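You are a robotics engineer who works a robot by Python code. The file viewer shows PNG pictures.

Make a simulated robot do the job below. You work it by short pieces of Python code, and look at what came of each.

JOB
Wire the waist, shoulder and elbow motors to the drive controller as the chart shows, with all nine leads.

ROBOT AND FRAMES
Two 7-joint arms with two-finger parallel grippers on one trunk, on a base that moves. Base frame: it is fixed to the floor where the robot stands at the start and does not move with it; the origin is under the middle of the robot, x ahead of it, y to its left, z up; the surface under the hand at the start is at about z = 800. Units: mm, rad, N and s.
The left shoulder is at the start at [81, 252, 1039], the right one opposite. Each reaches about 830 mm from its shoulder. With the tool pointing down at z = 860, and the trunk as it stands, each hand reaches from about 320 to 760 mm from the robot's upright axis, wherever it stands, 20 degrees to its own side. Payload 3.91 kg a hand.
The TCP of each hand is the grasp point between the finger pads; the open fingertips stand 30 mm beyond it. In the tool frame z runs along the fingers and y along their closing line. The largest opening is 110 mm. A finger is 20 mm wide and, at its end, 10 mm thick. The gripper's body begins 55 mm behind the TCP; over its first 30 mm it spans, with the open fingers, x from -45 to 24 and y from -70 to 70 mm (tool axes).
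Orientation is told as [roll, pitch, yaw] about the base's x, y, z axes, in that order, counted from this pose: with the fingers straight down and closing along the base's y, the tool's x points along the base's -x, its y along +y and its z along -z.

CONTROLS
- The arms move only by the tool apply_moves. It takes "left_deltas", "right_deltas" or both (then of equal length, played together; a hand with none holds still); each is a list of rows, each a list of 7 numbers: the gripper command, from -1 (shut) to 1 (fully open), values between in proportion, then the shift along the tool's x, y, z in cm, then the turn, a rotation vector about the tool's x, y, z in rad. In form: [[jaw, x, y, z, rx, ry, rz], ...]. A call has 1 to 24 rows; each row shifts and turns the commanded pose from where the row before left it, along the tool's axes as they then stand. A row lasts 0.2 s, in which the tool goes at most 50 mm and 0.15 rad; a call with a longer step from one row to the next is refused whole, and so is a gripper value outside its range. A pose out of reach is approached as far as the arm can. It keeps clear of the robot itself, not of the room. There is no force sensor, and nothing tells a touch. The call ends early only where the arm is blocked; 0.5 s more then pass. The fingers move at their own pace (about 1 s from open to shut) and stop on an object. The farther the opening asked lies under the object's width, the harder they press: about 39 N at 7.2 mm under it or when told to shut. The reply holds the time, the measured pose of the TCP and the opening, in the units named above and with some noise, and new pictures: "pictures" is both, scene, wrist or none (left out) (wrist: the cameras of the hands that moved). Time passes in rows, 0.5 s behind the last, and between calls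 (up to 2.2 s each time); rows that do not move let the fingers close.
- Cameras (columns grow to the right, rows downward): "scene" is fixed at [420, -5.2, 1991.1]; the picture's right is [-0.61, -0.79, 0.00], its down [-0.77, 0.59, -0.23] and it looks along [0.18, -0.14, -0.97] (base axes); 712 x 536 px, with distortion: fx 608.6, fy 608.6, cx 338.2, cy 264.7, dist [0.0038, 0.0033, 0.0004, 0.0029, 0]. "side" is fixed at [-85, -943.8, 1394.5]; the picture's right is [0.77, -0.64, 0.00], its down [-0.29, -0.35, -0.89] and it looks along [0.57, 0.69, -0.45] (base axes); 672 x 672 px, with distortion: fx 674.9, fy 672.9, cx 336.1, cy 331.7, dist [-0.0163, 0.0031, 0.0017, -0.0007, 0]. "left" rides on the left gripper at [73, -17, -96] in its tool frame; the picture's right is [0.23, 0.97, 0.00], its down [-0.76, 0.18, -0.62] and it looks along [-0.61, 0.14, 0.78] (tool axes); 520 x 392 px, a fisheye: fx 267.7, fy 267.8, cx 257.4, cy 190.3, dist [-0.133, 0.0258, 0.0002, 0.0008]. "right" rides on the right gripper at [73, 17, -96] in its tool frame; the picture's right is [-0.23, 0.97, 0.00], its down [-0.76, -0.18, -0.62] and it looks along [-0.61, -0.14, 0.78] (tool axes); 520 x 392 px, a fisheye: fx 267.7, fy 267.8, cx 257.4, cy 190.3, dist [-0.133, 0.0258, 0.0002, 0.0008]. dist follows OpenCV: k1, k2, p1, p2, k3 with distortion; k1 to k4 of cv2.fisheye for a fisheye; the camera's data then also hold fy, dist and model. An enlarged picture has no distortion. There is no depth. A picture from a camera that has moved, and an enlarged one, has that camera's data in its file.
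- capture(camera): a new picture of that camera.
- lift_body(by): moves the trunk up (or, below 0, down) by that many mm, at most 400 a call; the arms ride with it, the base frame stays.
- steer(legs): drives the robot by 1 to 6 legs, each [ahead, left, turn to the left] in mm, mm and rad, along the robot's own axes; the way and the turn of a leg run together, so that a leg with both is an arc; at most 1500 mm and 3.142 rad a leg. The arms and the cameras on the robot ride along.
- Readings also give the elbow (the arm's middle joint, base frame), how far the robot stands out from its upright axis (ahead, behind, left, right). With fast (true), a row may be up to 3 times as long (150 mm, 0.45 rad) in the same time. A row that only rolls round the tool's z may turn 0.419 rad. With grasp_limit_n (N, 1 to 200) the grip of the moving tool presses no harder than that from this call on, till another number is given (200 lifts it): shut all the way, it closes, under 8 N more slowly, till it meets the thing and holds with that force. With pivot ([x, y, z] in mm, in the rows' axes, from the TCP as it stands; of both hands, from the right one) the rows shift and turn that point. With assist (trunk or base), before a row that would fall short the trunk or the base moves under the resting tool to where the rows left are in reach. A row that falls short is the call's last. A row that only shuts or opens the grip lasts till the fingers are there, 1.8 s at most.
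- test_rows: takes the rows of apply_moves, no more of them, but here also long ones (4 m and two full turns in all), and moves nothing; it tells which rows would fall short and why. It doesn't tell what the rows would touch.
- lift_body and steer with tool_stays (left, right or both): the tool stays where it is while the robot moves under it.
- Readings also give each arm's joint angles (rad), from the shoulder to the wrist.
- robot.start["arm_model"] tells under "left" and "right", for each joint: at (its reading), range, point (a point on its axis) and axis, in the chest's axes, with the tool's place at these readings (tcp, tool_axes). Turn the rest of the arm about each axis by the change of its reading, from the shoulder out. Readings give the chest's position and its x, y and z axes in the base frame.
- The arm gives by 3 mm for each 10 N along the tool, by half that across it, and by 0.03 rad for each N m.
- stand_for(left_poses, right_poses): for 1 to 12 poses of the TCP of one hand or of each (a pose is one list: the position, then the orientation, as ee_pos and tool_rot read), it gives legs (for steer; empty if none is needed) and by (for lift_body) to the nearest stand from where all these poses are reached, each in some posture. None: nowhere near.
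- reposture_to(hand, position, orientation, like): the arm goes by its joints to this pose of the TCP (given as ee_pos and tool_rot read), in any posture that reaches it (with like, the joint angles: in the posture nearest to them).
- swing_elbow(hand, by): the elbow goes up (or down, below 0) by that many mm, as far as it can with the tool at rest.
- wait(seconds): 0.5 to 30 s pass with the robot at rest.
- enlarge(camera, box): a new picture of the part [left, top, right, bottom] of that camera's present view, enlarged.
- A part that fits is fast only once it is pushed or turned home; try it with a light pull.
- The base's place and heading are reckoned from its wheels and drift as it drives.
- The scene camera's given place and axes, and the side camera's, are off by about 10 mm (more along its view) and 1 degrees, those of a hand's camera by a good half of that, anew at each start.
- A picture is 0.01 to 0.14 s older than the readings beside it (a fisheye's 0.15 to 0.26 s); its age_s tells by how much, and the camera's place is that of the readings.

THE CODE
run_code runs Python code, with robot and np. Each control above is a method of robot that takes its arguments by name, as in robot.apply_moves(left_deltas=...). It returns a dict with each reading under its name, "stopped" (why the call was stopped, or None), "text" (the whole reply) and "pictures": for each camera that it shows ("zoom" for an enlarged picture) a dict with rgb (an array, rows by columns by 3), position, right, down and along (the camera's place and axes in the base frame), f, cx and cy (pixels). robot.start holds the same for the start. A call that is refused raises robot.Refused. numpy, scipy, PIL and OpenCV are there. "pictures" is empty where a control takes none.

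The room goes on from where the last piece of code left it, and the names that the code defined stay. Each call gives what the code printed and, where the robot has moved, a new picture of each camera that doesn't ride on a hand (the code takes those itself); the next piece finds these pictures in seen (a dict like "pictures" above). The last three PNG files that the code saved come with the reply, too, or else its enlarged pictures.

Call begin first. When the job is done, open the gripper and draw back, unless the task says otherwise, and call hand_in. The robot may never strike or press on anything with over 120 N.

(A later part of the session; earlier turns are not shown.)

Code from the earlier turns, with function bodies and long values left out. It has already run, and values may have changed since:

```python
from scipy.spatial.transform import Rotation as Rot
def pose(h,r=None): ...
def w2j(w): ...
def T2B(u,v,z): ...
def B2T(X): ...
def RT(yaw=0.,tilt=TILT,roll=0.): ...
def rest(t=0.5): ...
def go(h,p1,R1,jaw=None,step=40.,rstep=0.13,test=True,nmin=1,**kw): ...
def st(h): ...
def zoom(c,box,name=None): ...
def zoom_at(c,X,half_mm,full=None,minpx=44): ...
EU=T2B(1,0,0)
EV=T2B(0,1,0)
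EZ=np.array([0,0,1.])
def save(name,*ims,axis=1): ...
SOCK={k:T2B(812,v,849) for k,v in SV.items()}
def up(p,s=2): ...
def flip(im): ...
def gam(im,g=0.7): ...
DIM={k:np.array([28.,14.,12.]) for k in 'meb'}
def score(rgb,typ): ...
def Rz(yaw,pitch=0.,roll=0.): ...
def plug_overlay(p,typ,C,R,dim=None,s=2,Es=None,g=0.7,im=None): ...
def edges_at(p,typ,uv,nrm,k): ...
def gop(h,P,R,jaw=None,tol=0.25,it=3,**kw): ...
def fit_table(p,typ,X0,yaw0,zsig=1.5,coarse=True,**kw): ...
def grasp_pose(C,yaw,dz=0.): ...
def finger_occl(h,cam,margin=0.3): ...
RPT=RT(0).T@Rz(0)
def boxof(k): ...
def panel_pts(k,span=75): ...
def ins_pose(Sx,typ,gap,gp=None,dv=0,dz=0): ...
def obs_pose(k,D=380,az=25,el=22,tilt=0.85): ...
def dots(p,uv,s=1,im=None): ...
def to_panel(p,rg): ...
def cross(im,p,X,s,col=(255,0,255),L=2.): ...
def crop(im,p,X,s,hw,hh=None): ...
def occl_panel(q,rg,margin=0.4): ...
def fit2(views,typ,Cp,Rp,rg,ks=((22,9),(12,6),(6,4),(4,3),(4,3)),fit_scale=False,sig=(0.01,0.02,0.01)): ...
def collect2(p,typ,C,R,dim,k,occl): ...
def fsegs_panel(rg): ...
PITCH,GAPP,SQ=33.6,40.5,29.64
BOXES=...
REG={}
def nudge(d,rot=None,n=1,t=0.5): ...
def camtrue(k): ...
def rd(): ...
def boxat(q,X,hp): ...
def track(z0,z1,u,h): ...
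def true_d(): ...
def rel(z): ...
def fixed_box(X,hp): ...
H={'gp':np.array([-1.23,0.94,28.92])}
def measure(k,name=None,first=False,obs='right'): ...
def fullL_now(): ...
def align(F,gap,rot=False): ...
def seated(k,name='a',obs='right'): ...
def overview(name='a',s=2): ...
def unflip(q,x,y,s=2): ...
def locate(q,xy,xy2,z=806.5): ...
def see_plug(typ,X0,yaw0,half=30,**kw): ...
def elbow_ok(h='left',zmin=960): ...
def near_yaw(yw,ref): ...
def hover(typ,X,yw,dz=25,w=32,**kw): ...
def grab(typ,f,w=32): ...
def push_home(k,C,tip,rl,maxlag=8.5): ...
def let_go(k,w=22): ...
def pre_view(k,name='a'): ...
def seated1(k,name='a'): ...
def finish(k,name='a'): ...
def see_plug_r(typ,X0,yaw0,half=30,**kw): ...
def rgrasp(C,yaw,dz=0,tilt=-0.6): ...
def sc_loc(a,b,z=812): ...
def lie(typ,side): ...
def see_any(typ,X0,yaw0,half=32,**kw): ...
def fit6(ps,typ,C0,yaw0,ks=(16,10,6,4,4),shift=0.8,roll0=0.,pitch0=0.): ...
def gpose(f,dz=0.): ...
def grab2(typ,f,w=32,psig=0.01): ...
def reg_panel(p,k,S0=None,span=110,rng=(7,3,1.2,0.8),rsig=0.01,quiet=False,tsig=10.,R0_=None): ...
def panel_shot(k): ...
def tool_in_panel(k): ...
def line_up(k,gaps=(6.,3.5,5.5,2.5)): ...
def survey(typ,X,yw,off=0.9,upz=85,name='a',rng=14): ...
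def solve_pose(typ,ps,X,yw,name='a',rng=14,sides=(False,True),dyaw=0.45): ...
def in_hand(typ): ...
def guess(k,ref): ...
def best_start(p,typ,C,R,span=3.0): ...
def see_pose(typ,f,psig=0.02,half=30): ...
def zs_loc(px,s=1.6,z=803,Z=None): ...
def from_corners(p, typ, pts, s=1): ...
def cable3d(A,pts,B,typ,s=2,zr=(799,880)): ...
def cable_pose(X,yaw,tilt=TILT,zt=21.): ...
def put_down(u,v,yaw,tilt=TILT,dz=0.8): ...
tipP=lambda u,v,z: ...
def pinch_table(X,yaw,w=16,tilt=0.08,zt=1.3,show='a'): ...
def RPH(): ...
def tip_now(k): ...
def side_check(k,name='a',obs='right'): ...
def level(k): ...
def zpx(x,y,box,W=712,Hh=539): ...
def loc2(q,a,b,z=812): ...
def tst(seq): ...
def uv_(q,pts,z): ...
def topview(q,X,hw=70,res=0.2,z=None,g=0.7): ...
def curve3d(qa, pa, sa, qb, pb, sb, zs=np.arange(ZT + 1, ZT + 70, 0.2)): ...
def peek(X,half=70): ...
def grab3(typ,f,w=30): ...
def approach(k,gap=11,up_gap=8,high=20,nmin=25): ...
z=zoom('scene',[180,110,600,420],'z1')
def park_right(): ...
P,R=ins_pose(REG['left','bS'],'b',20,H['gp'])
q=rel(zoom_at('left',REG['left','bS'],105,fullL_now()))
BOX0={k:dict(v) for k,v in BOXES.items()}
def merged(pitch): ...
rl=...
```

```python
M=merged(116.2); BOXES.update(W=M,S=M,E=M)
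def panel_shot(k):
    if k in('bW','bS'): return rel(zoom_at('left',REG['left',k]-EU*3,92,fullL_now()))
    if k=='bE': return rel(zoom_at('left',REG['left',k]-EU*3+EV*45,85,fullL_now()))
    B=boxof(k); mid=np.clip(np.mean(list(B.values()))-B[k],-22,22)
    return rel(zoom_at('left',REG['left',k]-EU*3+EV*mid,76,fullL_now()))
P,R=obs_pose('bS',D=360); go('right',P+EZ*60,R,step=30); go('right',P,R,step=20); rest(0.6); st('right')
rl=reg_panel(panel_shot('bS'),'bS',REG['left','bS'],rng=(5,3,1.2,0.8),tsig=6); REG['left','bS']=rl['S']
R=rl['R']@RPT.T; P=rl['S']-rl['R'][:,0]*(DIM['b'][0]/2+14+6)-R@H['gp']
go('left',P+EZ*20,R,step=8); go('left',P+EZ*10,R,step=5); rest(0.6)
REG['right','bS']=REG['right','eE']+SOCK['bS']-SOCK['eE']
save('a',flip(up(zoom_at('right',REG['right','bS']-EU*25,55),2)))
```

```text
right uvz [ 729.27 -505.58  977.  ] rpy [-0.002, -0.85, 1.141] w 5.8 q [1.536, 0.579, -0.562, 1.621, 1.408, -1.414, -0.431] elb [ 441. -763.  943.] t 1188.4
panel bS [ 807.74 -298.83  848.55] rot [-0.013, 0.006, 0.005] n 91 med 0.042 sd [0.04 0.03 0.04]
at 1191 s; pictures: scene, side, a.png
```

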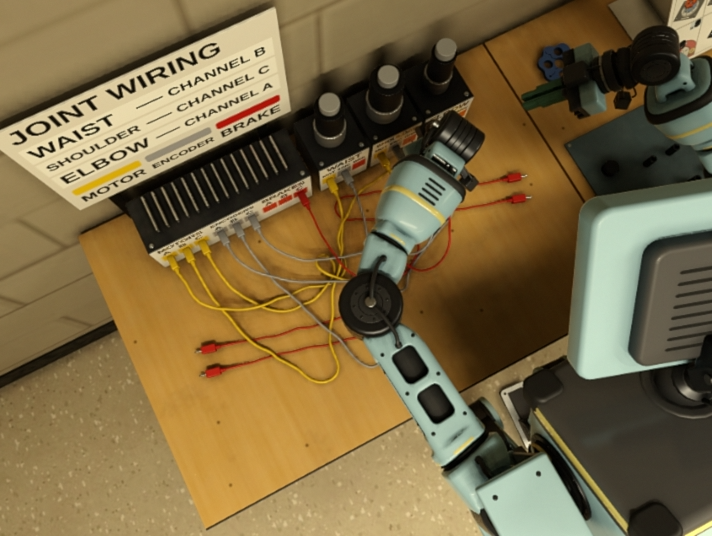

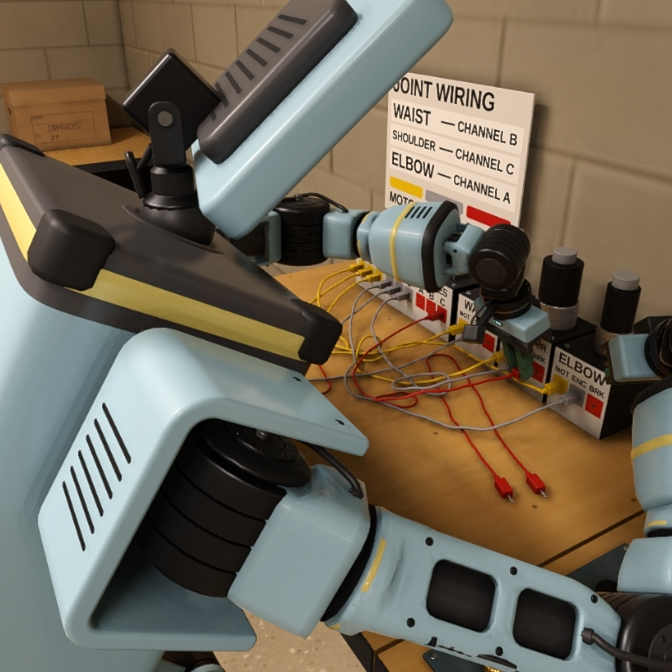

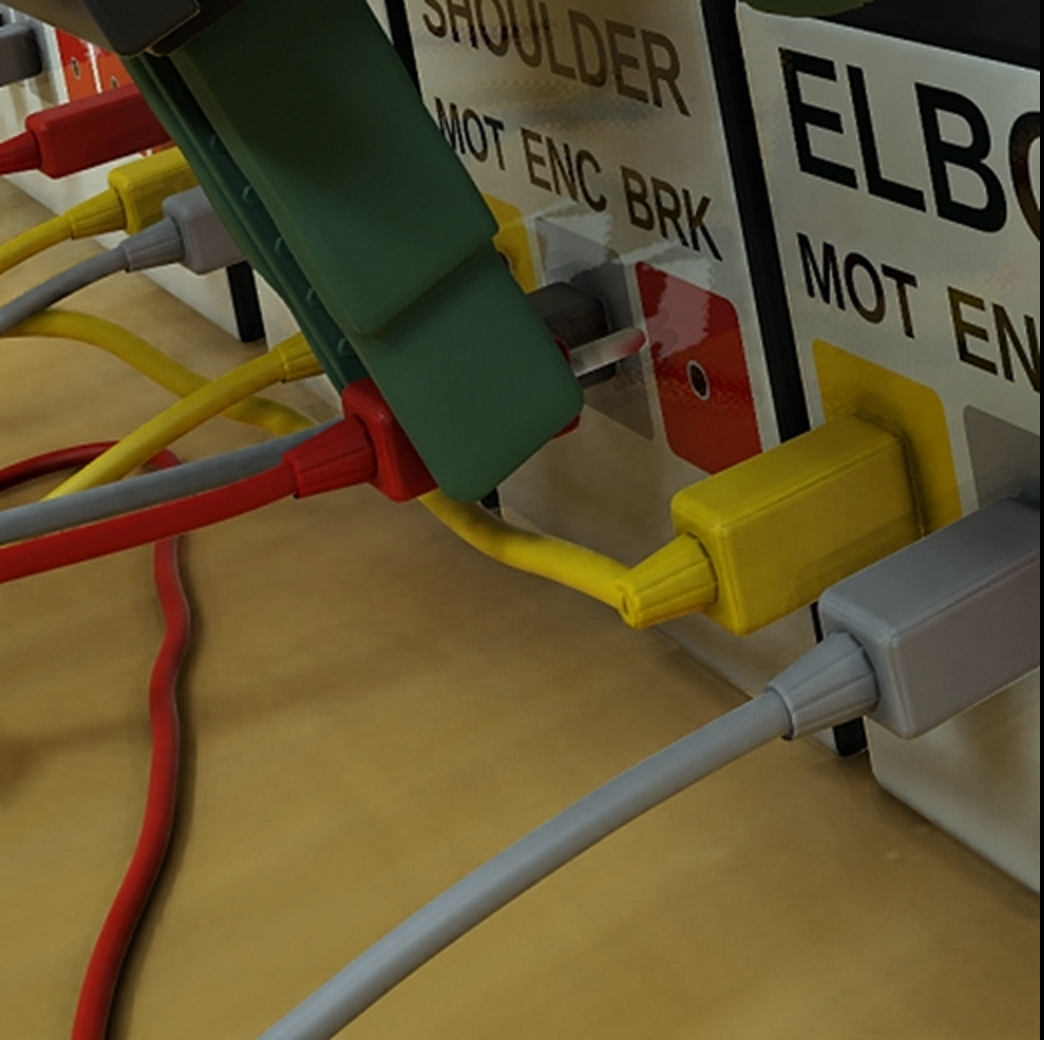

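```python
go('left',P,R,step=5); rest(0.6); level('bS'); lu=line_up('bS',gaps=(5.5,3.5,5.0,2.5))
def hole_view(k):
    C,tip,rl=tip_now(k); p,R=pose('left'); Rp=rl['R'].T@R@RPH()
    q=to_panel(rel(zoom_at('left',rl['S']-EU*3,13,fullL_now())),rl)
    return flip(cross(plug_overlay(q,k[0],C,Rp,s=1,g=0.6),q,np.zeros(3),1))
b=side_check('bS',None); save('a',b); save('b',hole_view('bS'),flip(zoom_at('right',REG['right','bS']-EU*25,55)['rgb']))
```

```text
tip [-2.17 -0.18  0.46] aim [-2.43 -0.04  0.09] spread [0.28 0.4  0.28] 100 sd [0.04 0.03 0.03]
tip [-2.14 -0.16  0.4 ] px/mm 13.6
at 1198 s; pictures: scene, side, a.png, b.png
```

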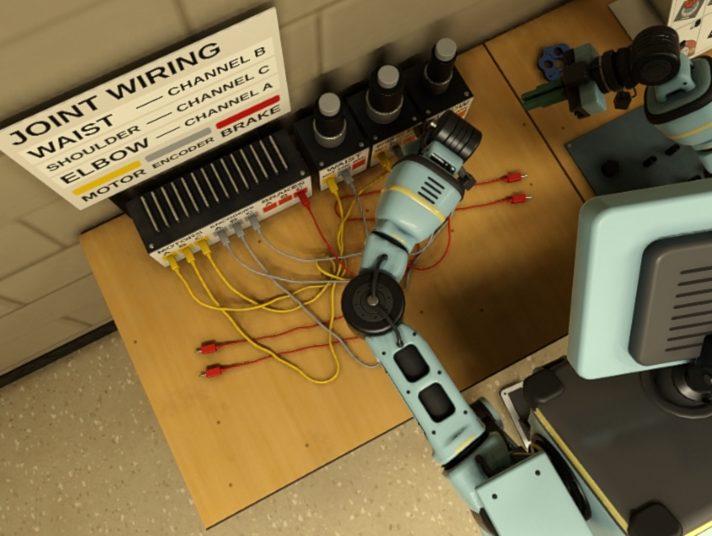

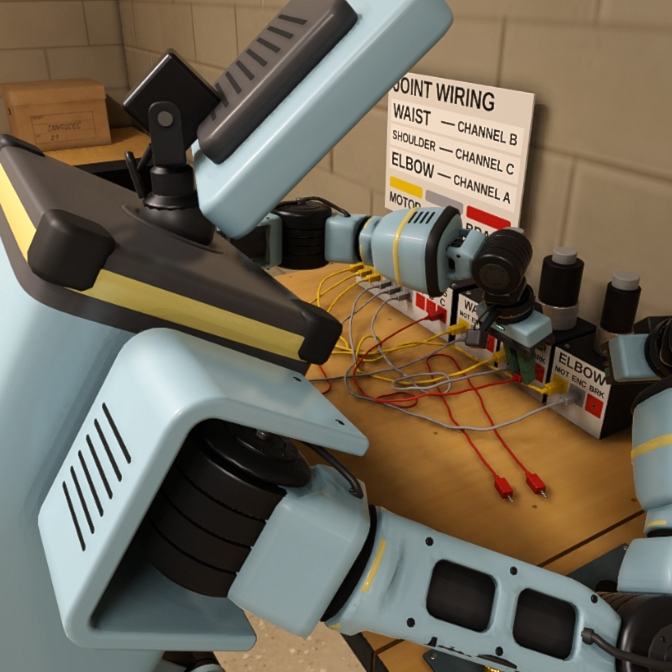

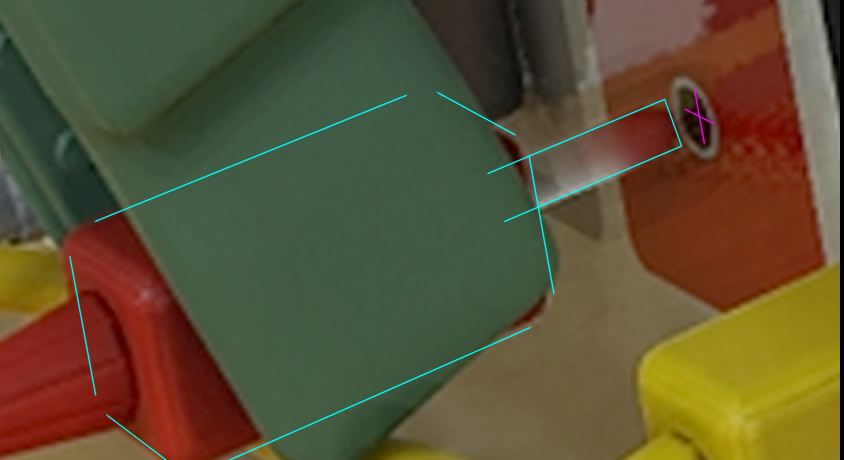

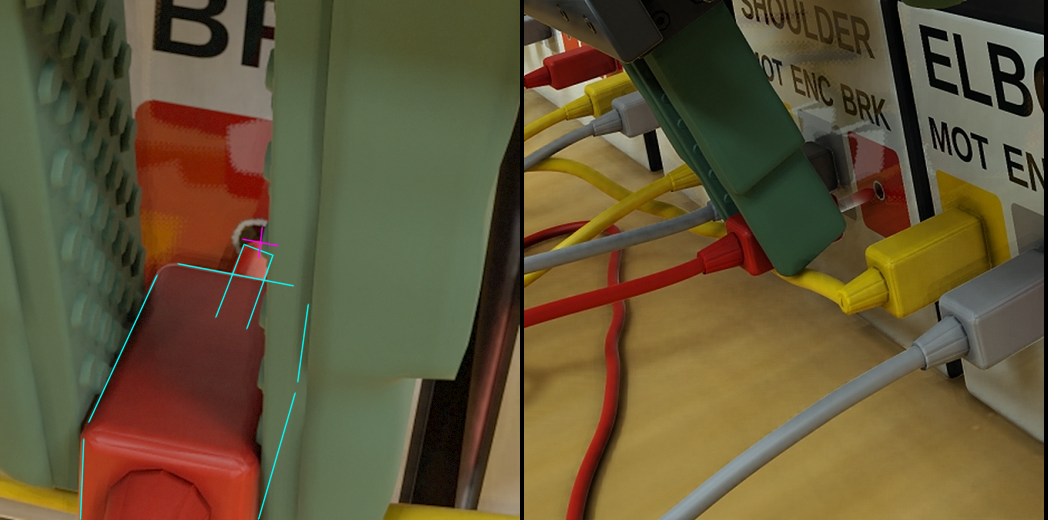

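```python
C,tip,rl=lu; tip=tip.copy(); tip[1]=-0.7; tip[2]=0.3
ok=push_home('bS',C,tip,rl); print('home',ok)
b=flip(zoom_at('right',REG['right','bS']-EU*20,45)['rgb'])
if ok: let_go('bS'); im=seated1('bS',None); save('a',im,flip(zoom_at('right',REG['right','bS']-EU*20,45)['rgb']))
save('b',b)
```

```text
push C [-25.47   0.08   0.11] in 2.4 lag 0.6 pitch -0.34
  push C [-22.04   0.09   0.28] in 5.8 lag 0.7 pitch -0.335
  push C [-20.09   0.11   0.39] in 7.7 lag 2.3 pitch -0.334
  push C [-18.71   0.05   0.41] in 9.1 lag 4.4 pitch -0.332
  push C [-15.1    0.1    0.42] in 12.7 lag 4.3 pitch -0.329
  push C [-13.98   0.08   0.53] in 13.8 lag 5.2 pitch -0.328
  push C [-13.94   0.03   0.6 ] in 13.9 lag 7.1 pitch -0.322
  light pull C [-13.89   0.03   0.14] -0.341
home True
seated bS [-14.23   0.49   0.  ] [0.007, 0.004, 0.016] 72
at 1212 s; pictures: scene, side, a.png, b.png
```

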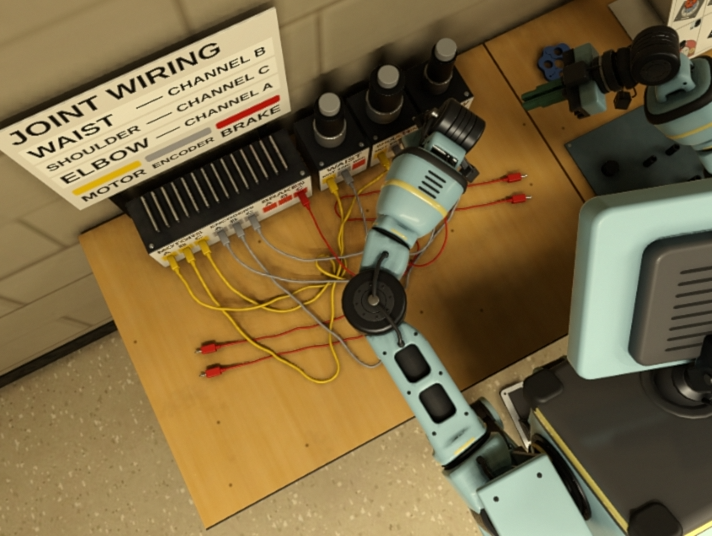

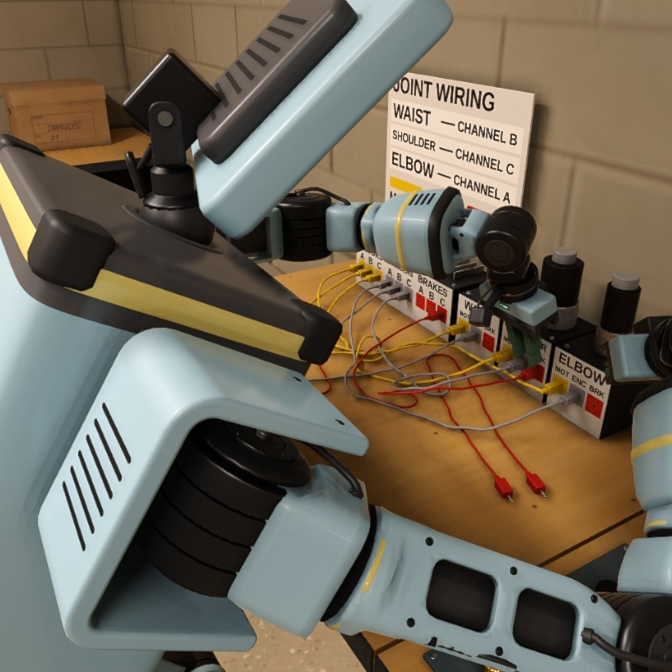

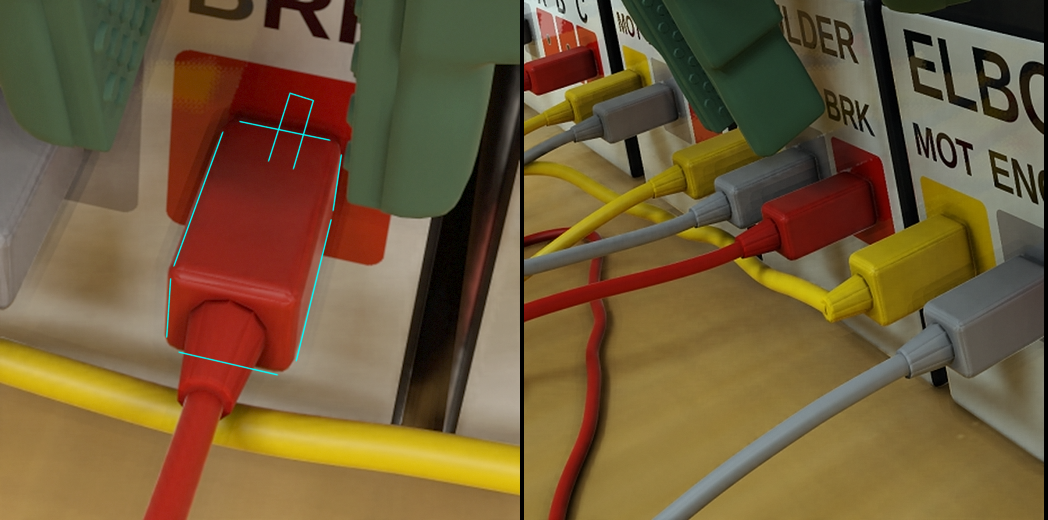

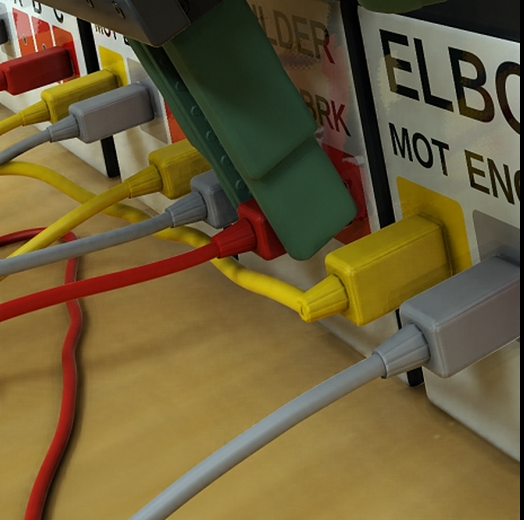

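```python
p,R=pose('right'); go('right',p+EZ*80-EU*60,R,step=30); go('right',T2B(520,-880,1120),RT(0.6,0.7),step=35); elbow_ok('right'); st('right')
p,R=pose('left'); go('left',p+EZ*90-EU*40,R,step=30)
Xa,ya=loc2(z,(567,121),(591,118)); ya=near_yaw(ya,-1.7); Xa=Xa+EU*6; print(B2T(Xa),ya)
go('left',T2B(640,-430,970),RT(-0.9),jaw=w2j(60)); elbow_ok()
f=survey('b',Xa,ya,off=0.7,upz=85,name='b',rng=10); st('left')
```

```text
right uvz [ 517.94 -880.2  1119.6 ] rpy [0.007, -0.704, 0.598] w 5.8 q [0.803, 1.319, 0.639, 1.728, 1.765, -1.854, -0.358] elb [ 227. -922. 1024.] t 1216.4
[ 652.75 -468.68  806.  ] -1.9233149973930075
flat ypr [-1.845, 0.005, 0.001] [[652.4, -464.1, 805.0], [653.2, -465.5, 805.4]] err 0.40 n 126
side ypr [-1.88, 0.082, -0.098] [[652.2, -463.4, 805.5], [654.3, -460.0, 810.5]] err 0.97 n 112
left uvz [ 654.4  -469.29  874.  ] rpy [-0.002, -0.352, -1.92] w 69.9 q [1.957, -0.073, -1.395, 1.059, 1.599, -1.414, -0.822] elb [ 510. -141. 1033.] t 1223.5
at 1223 s; pictures: scene, side, b.png
```

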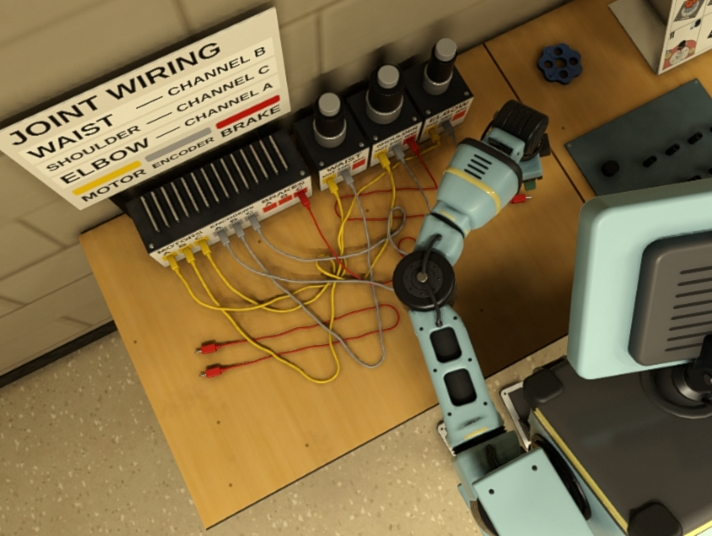

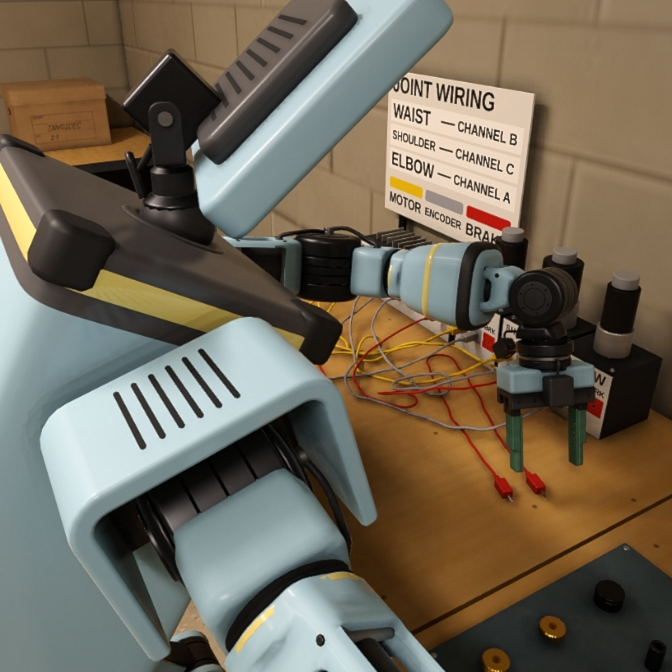

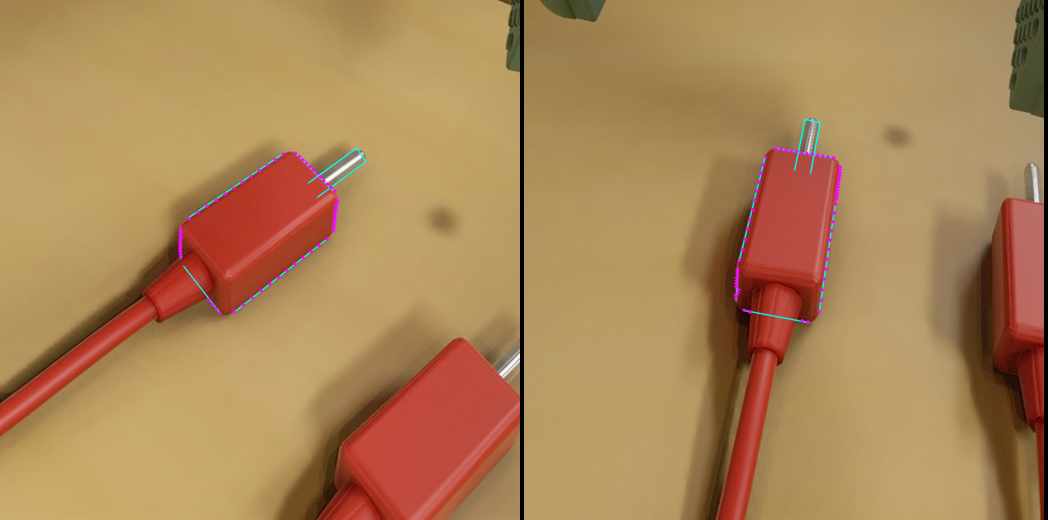

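```python
f['pitch']=0.; f['roll']=0.
ims=grab2('b',f,w=28); H['pitch']=0.; save('a',*ims); st('left')
for tgt in[(600,-640,1000),(560,-680,1050),(520,-700,1080)]:
    tst([(T2B(630,-540,920),RT(-1.7,0.5)),(T2B(*tgt),RT(-1.5,0.7))])
```

```text
plug [ 650.7  -466.76  805.74] ypr [-1.849, 0.003, -0.007] med 0.28 n 64
plug [ 652.42 -466.5   805.07] ypr [-1.852, 0.005, -0.01] med 0.30 n 64
plug [ 652.05 -466.24  804.94] ypr [-1.851, 0.008, -0.014] med 0.26 n 63
before closing, in tool [-0.48  0.59 28.88]
width 14.0
in hand [-0.77  0.95 29.23] shift [ 0.4  -0.   -0.23] pitch -0.001 n 39 med 0.29
left uvz [ 654.51 -456.38  856.1 ] rpy [0.0, -0.353, -1.855] w 14.0 q [1.929, -0.023, -1.419, 1.119, 1.574, -1.37, -0.75] elb [ 515. -127. 1023.] t 1230.4
2 left hand would fall short: row 2 (row 2: the arm would meet the robot's body; short by 51.0 mm and 0.105 rad; no clear posture reaches the last pose from here; it does with the base 0.0 mm ahead and -100.0 to the left; it does with the tool turned by [-0.192, -0.122, 0.122] rad about the base axes; with assist the robot looks for a place from which the rows are in reach)
2 left hand would fall short: row 2 (row 2: the arm would meet the robot's body; short by 122.0 mm and 0.157 rad; no clear posture reaches the last pose from here; it does with the base 0.0 mm ahead and -100.0 to the left; it does with the tool turned by [-0.524, 0.052, 0.0] rad about the base axes; with assist the robot looks for a place from which the rows are in reach)
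2 left hand would fall short: row 2 (row 2: the arm would meet the robot's body; short by 163.0 mm and 0.175 rad; no clear posture reaches the last pose from here; it does with the base 0.0 mm ahead and -100.0 to the left; with assist the robot looks for a place from which the rows are in reach)
at 1230 s; pictures: scene, side, a.png
```

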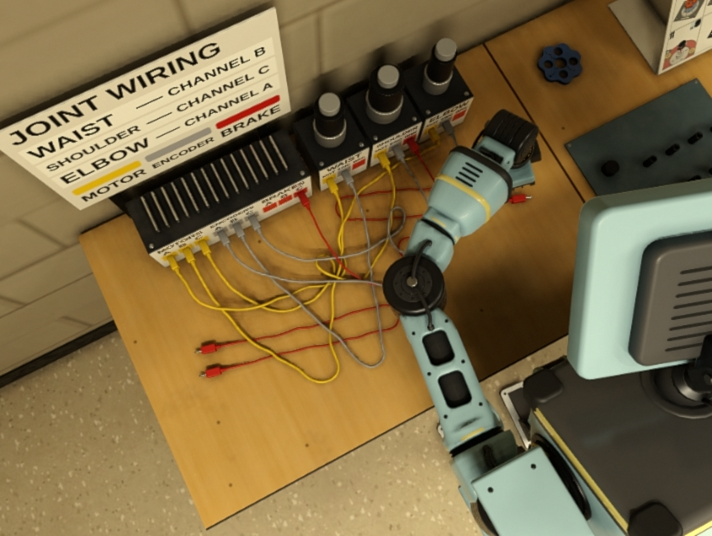

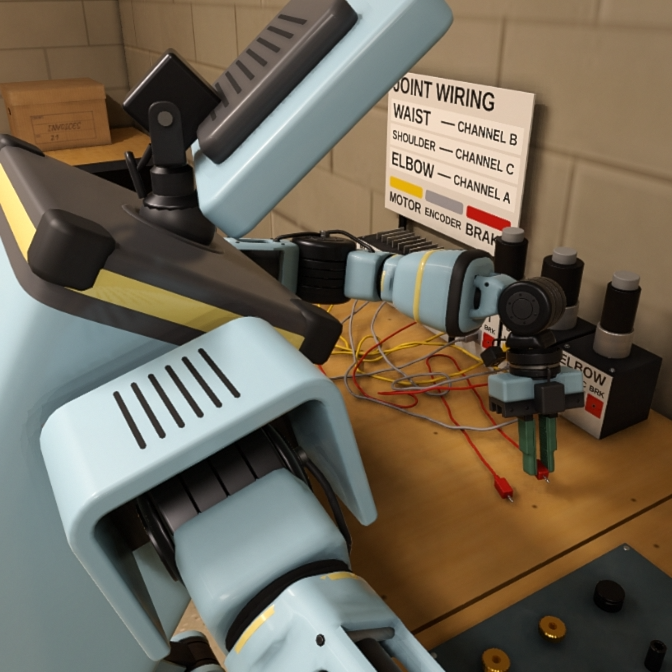

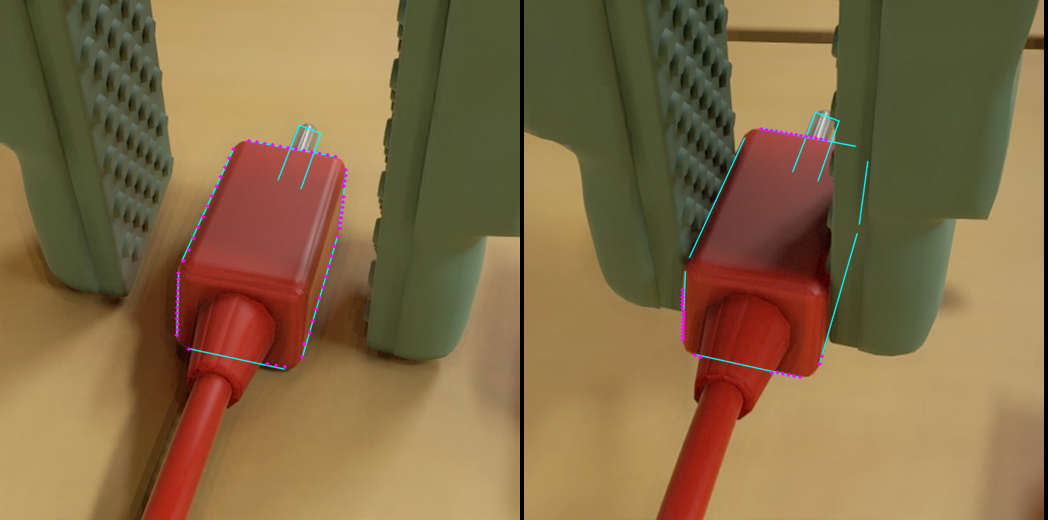

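```python
go('left',T2B(640,-530,920),RT(-1.6,0.5),step=15)
go('left',T2B(620,-580,1020),RT(-1.3,0.8),step=15); rest(0.6); st('left')
z2=zoom('side',[330,290,630,590],'z2')
tst([(T2B(610,-590,1150),RT(-1.1,0.9))]); tst([(T2B(610,-570,1250),RT(-1.0,1.0))])
```

```text
left uvz [ 617.03 -579.05 1019.7 ] rpy [-0.006, -0.796, -1.297] w 14.0 q [2.054, -0.11, -1.279, 1.354, 1.335, -1.058, 0.154] elb [ 514. -157. 1074.] t 1234.8
1 every row is in reach
1 every row is in reach
at 1235 s; pictures: scene, side, z2.png
```

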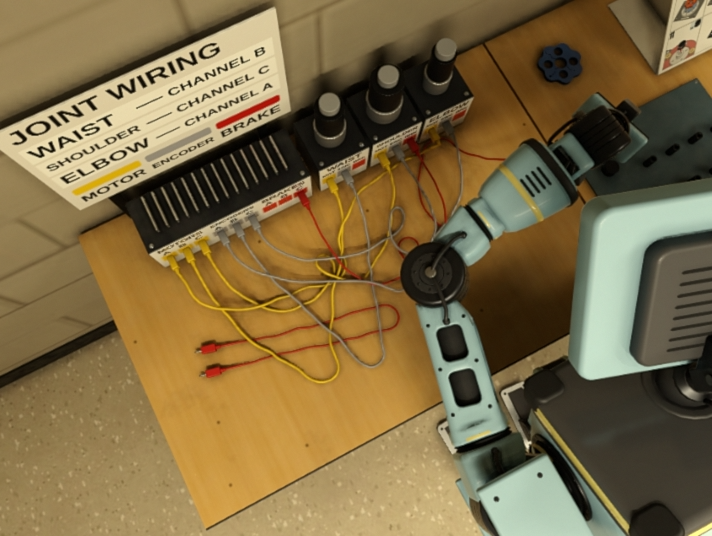

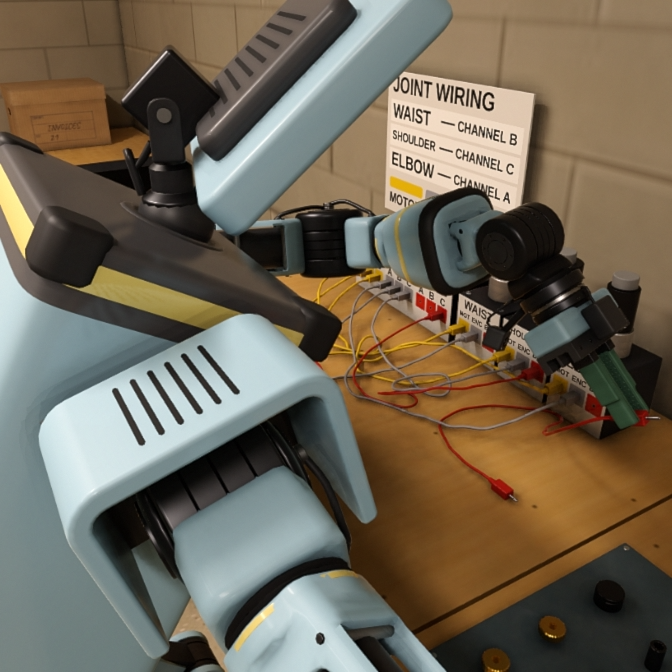

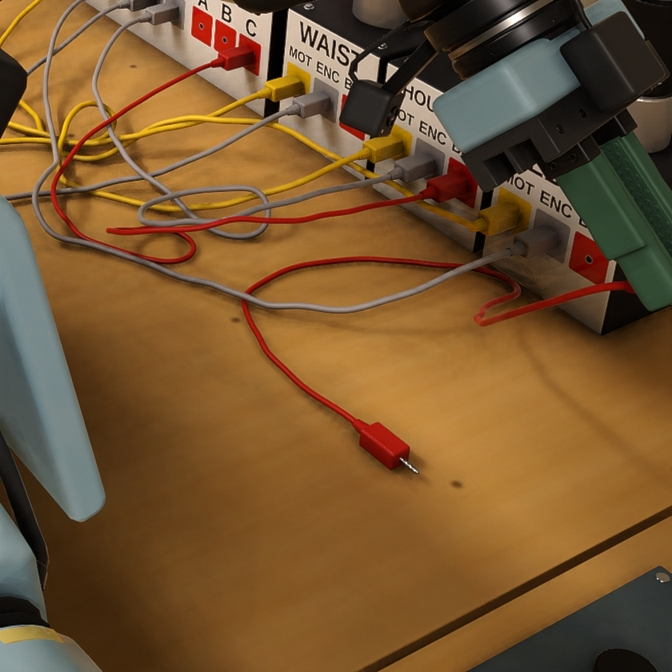

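```python
go('left',T2B(600,-590,1170),RT(-1.1,0.9),step=15); rest(0.6); st('left')
z2=zoom('side',[330,290,630,590],'z2')
```

```text
left uvz [ 601.26 -589.38 1171.1 ] rpy [0.004, -0.901, -1.104] w 14.0 q [2.335, -0.175, -1.159, 1.304, 1.316, -1.161, 0.447] elb [ 496. -178. 1163.] t 1238.2
at 1238 s; pictures: scene, side, z2.png
```

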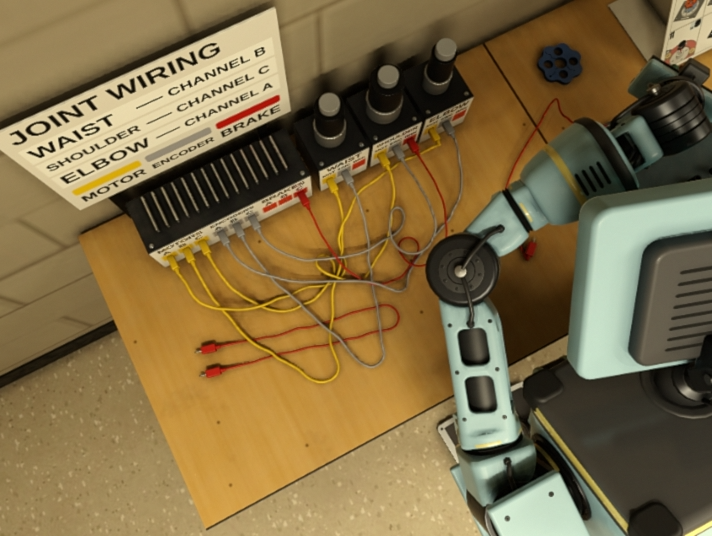

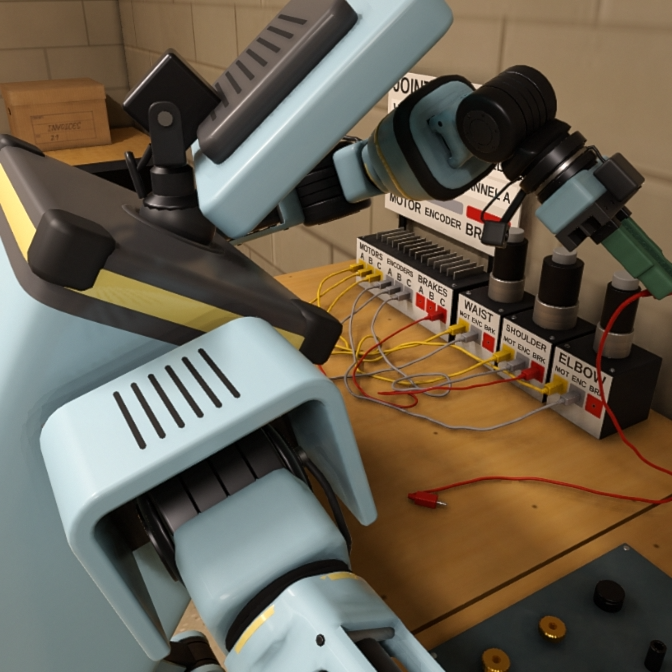

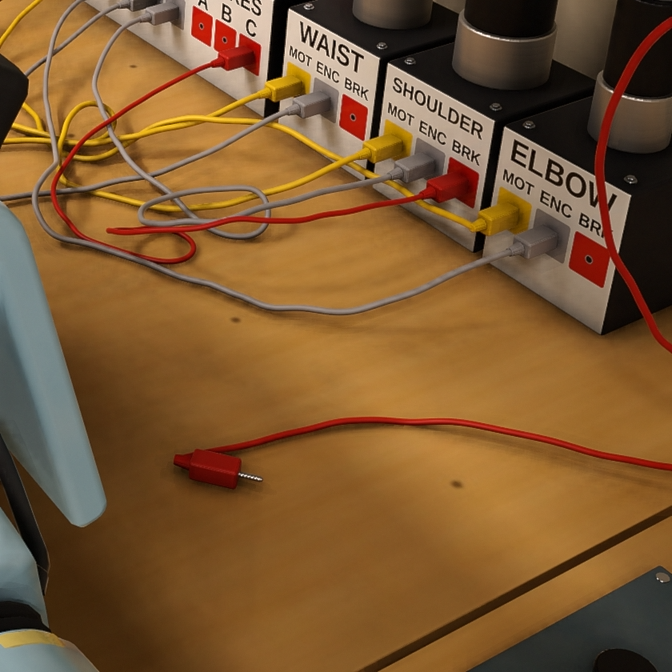

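```python
go('left',T2B(560,-450,1170),RT(-0.8,0.7),step=20)
go('left',T2B(590,-250,1130),RT(-0.3,0.45),step=20); rest(0.5); elbow_ok()
z2=zoom('side',[330,270,650,590],'z2')
go('left',T2B(660,-30,1040),RT(0.0),step=20); rest(0.6); st('left')
z=zoom('scene',[240,110,600,380],'z1')
```

```text
left uvz [ 659.68  -28.56 1041.2 ] rpy [0.006, -0.348, 0.004] w 14.0 q [2.304, 1.002, -1.339, 1.831, 1.499, -1.682, 0.819] elb [ 389.  172. 1113.] t 1247.1
at 1247 s; pictures: scene, side, z2.png, z1.png
```

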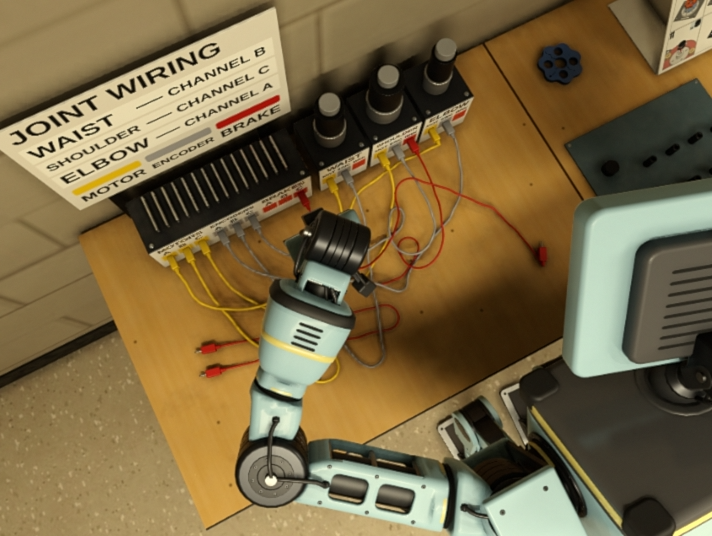

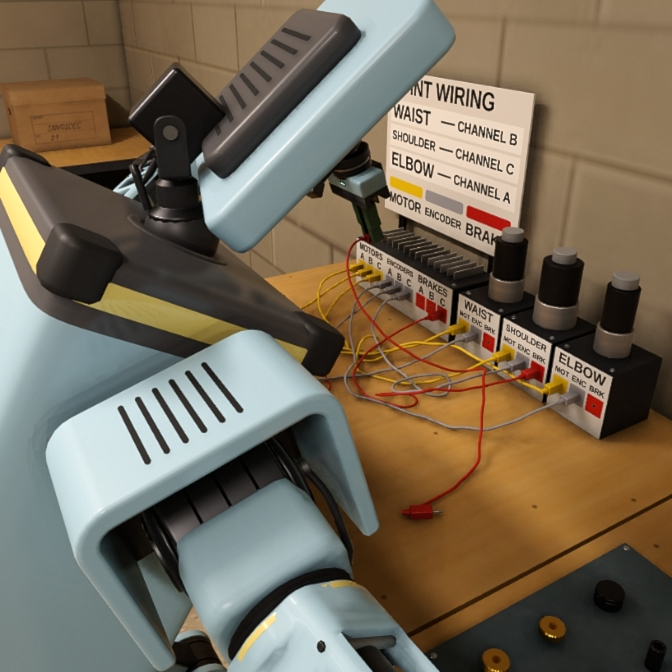

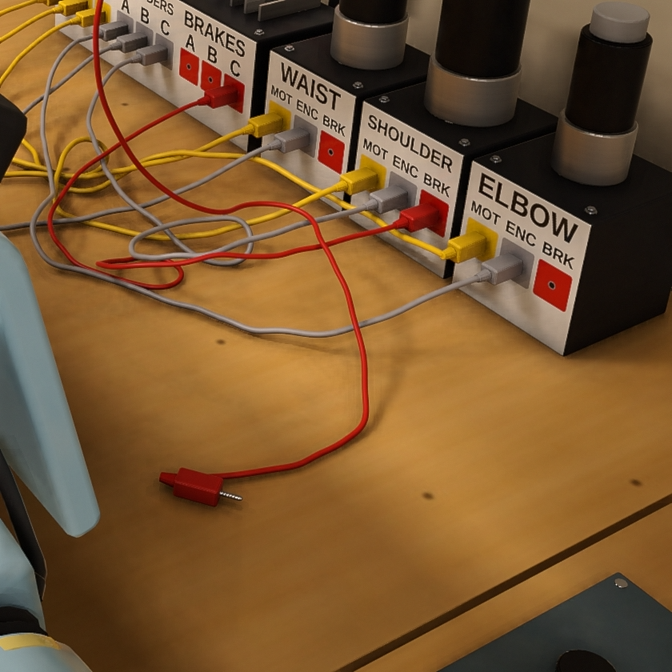

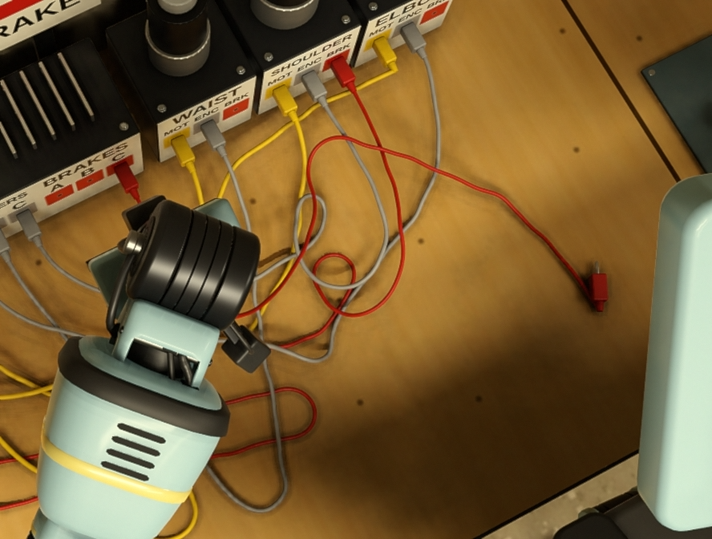

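```python
go('left',T2B(660,60,1000),RT(0.0),step=20)
guess('bA','bC'); approach('bA',9); g=pre_view('bA','a'); print(H['gp'])
z=zoom('scene',[240,110,600,380],'z1')
```

```text
panel bA [804.07   9.98 848.75] rot [-0.007, 0.003, 0.009] n 113 med 0.029 sd [0.06 0.03 0.05]
left uvz [756.35   8.12 877.3 ] rpy [-0.019, -0.348, 0.022] w 14.0 q [2.03, 0.901, -1.501, 1.468, 1.335, -1.267, 0.613] elb [ 415.  148. 1057.] t 1254.1
tip [-10.78  -0.07   0.93] 109 0.021
in hand [-0.57  0.95 28.74] shift [-0.36  0.    0.4 ] pitch 0.000 n 38 med 0.28
[-0.77  0.95 29.23]
at 1254 s; pictures: scene, side, a.png, z1.png
```

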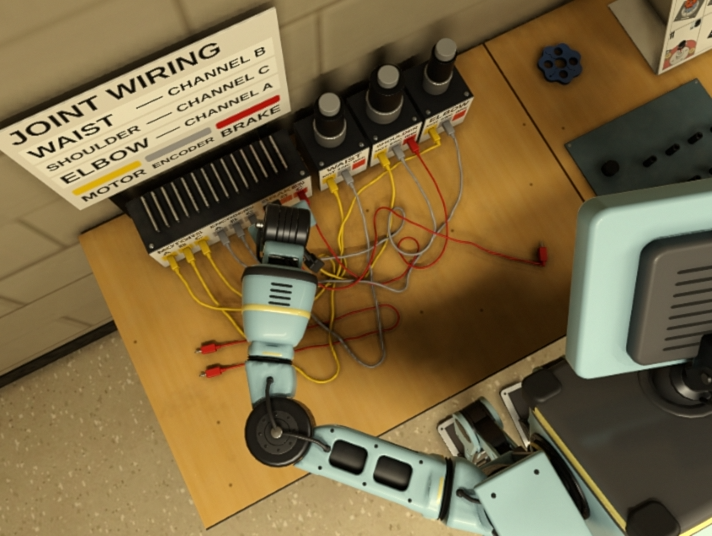

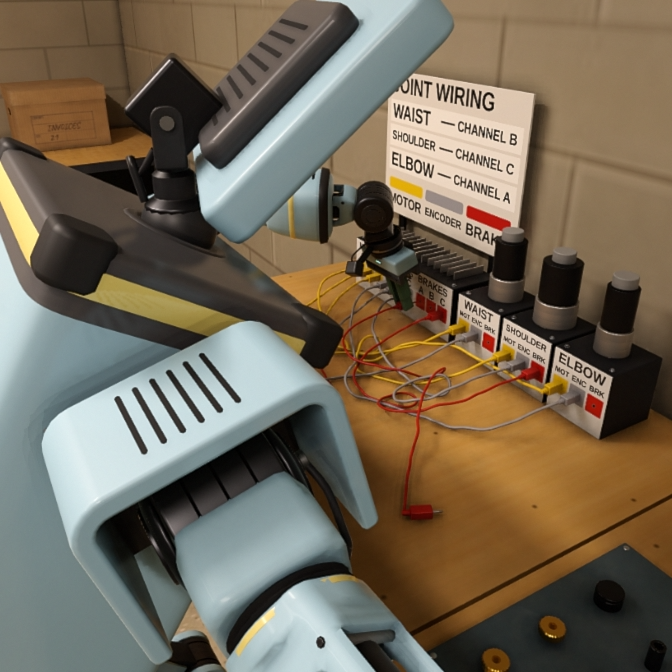

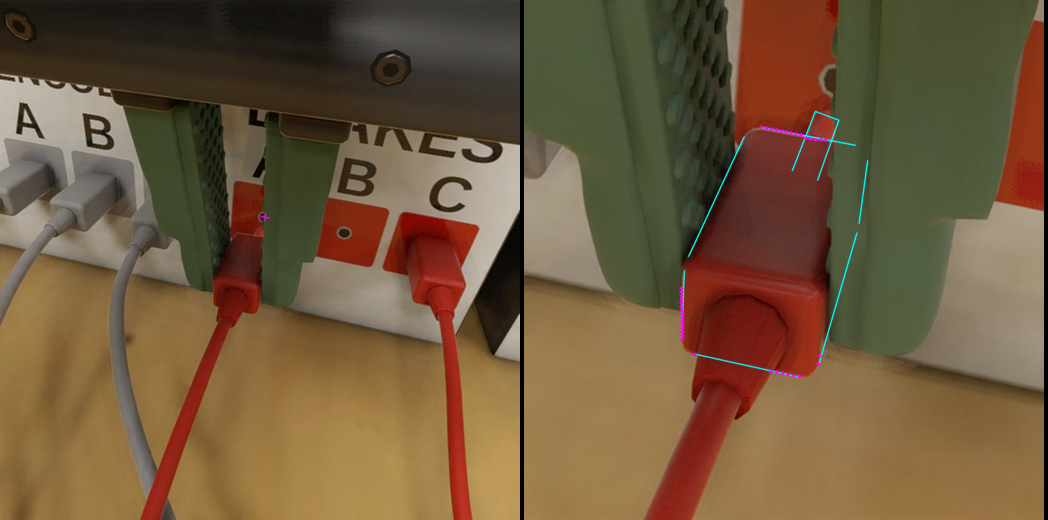

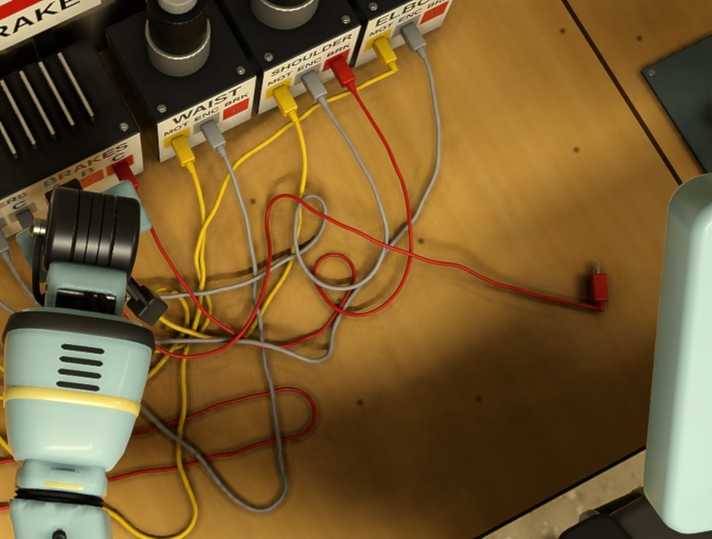

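```python
H['gp']=(H['gp']+g)/2
level('bA'); lu=line_up('bA'); save('a',hole_view('bA'))
```

```text
tip [-2.48 -0.25 -0.52] aim [-2.5  -0.05 -0.1 ] spread [0.3  0.31 0.36] 106 sd [0.06 0.03 0.04]
at 1260 s; pictures: scene, side, a.png
```

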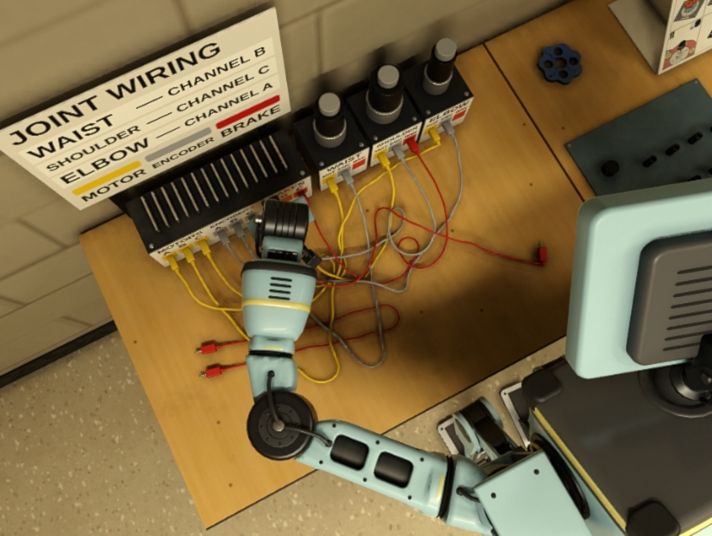

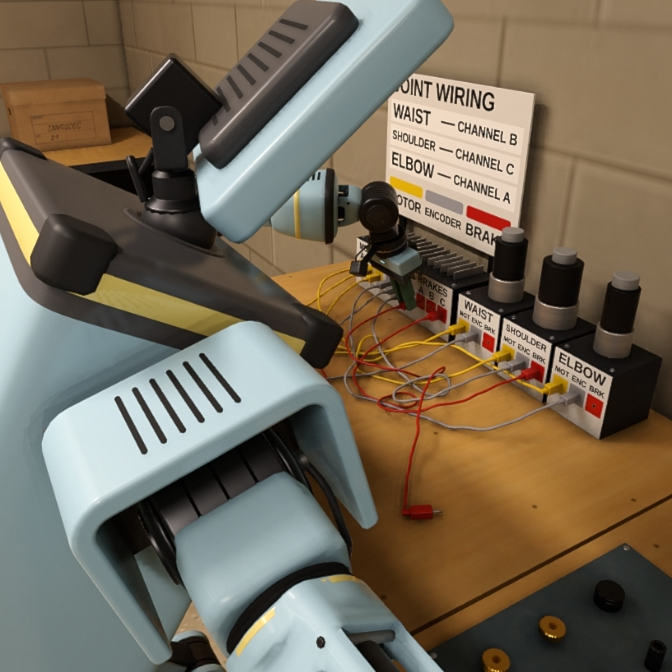

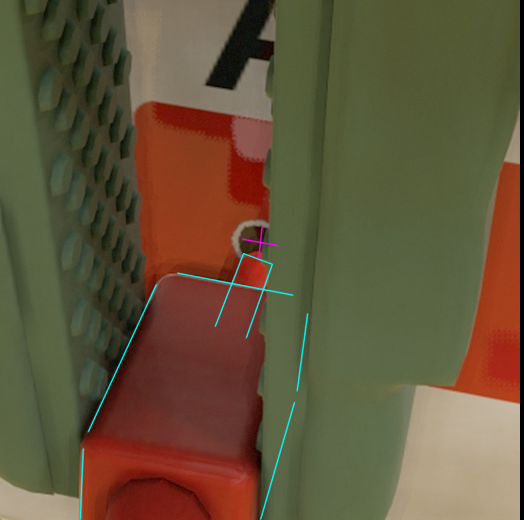

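```python
C,tip,rl=lu; tip=tip.copy(); tip[1]=-0.9; tip[2]=-0.5
ok=push_home('bA',C,tip,rl); print('home',ok)
if ok: let_go('bA'); im=seated1('bA','a')
```

```text
push C [-24.99   0.28  -0.03] in 2.8 lag 0.2 pitch -0.346
  push C [-23.17   0.31   0.09] in 4.7 lag 1.8 pitch -0.341
  push C [-19.83   0.31   0.12] in 8.0 lag 2.0 pitch -0.339
  push C [-18.23   0.35   0.3 ] in 9.6 lag 3.9 pitch -0.333
  push C [-14.17   0.29   0.16] in 13.7 lag 3.3 pitch -0.336
  push C [-13.55   0.34   0.18] in 14.3 lag 4.7 pitch -0.333
  push C [-13.49   0.34   0.19] in 14.3 lag 6.7 pitch -0.33
  light pull C [-13.5    0.38  -0.3 ] -0.353
home True
seated bA [-14.09   0.68  -0.01] [0.016, 0.013, 0.025] 76
at 1274 s; pictures: scene, side, a.png
```

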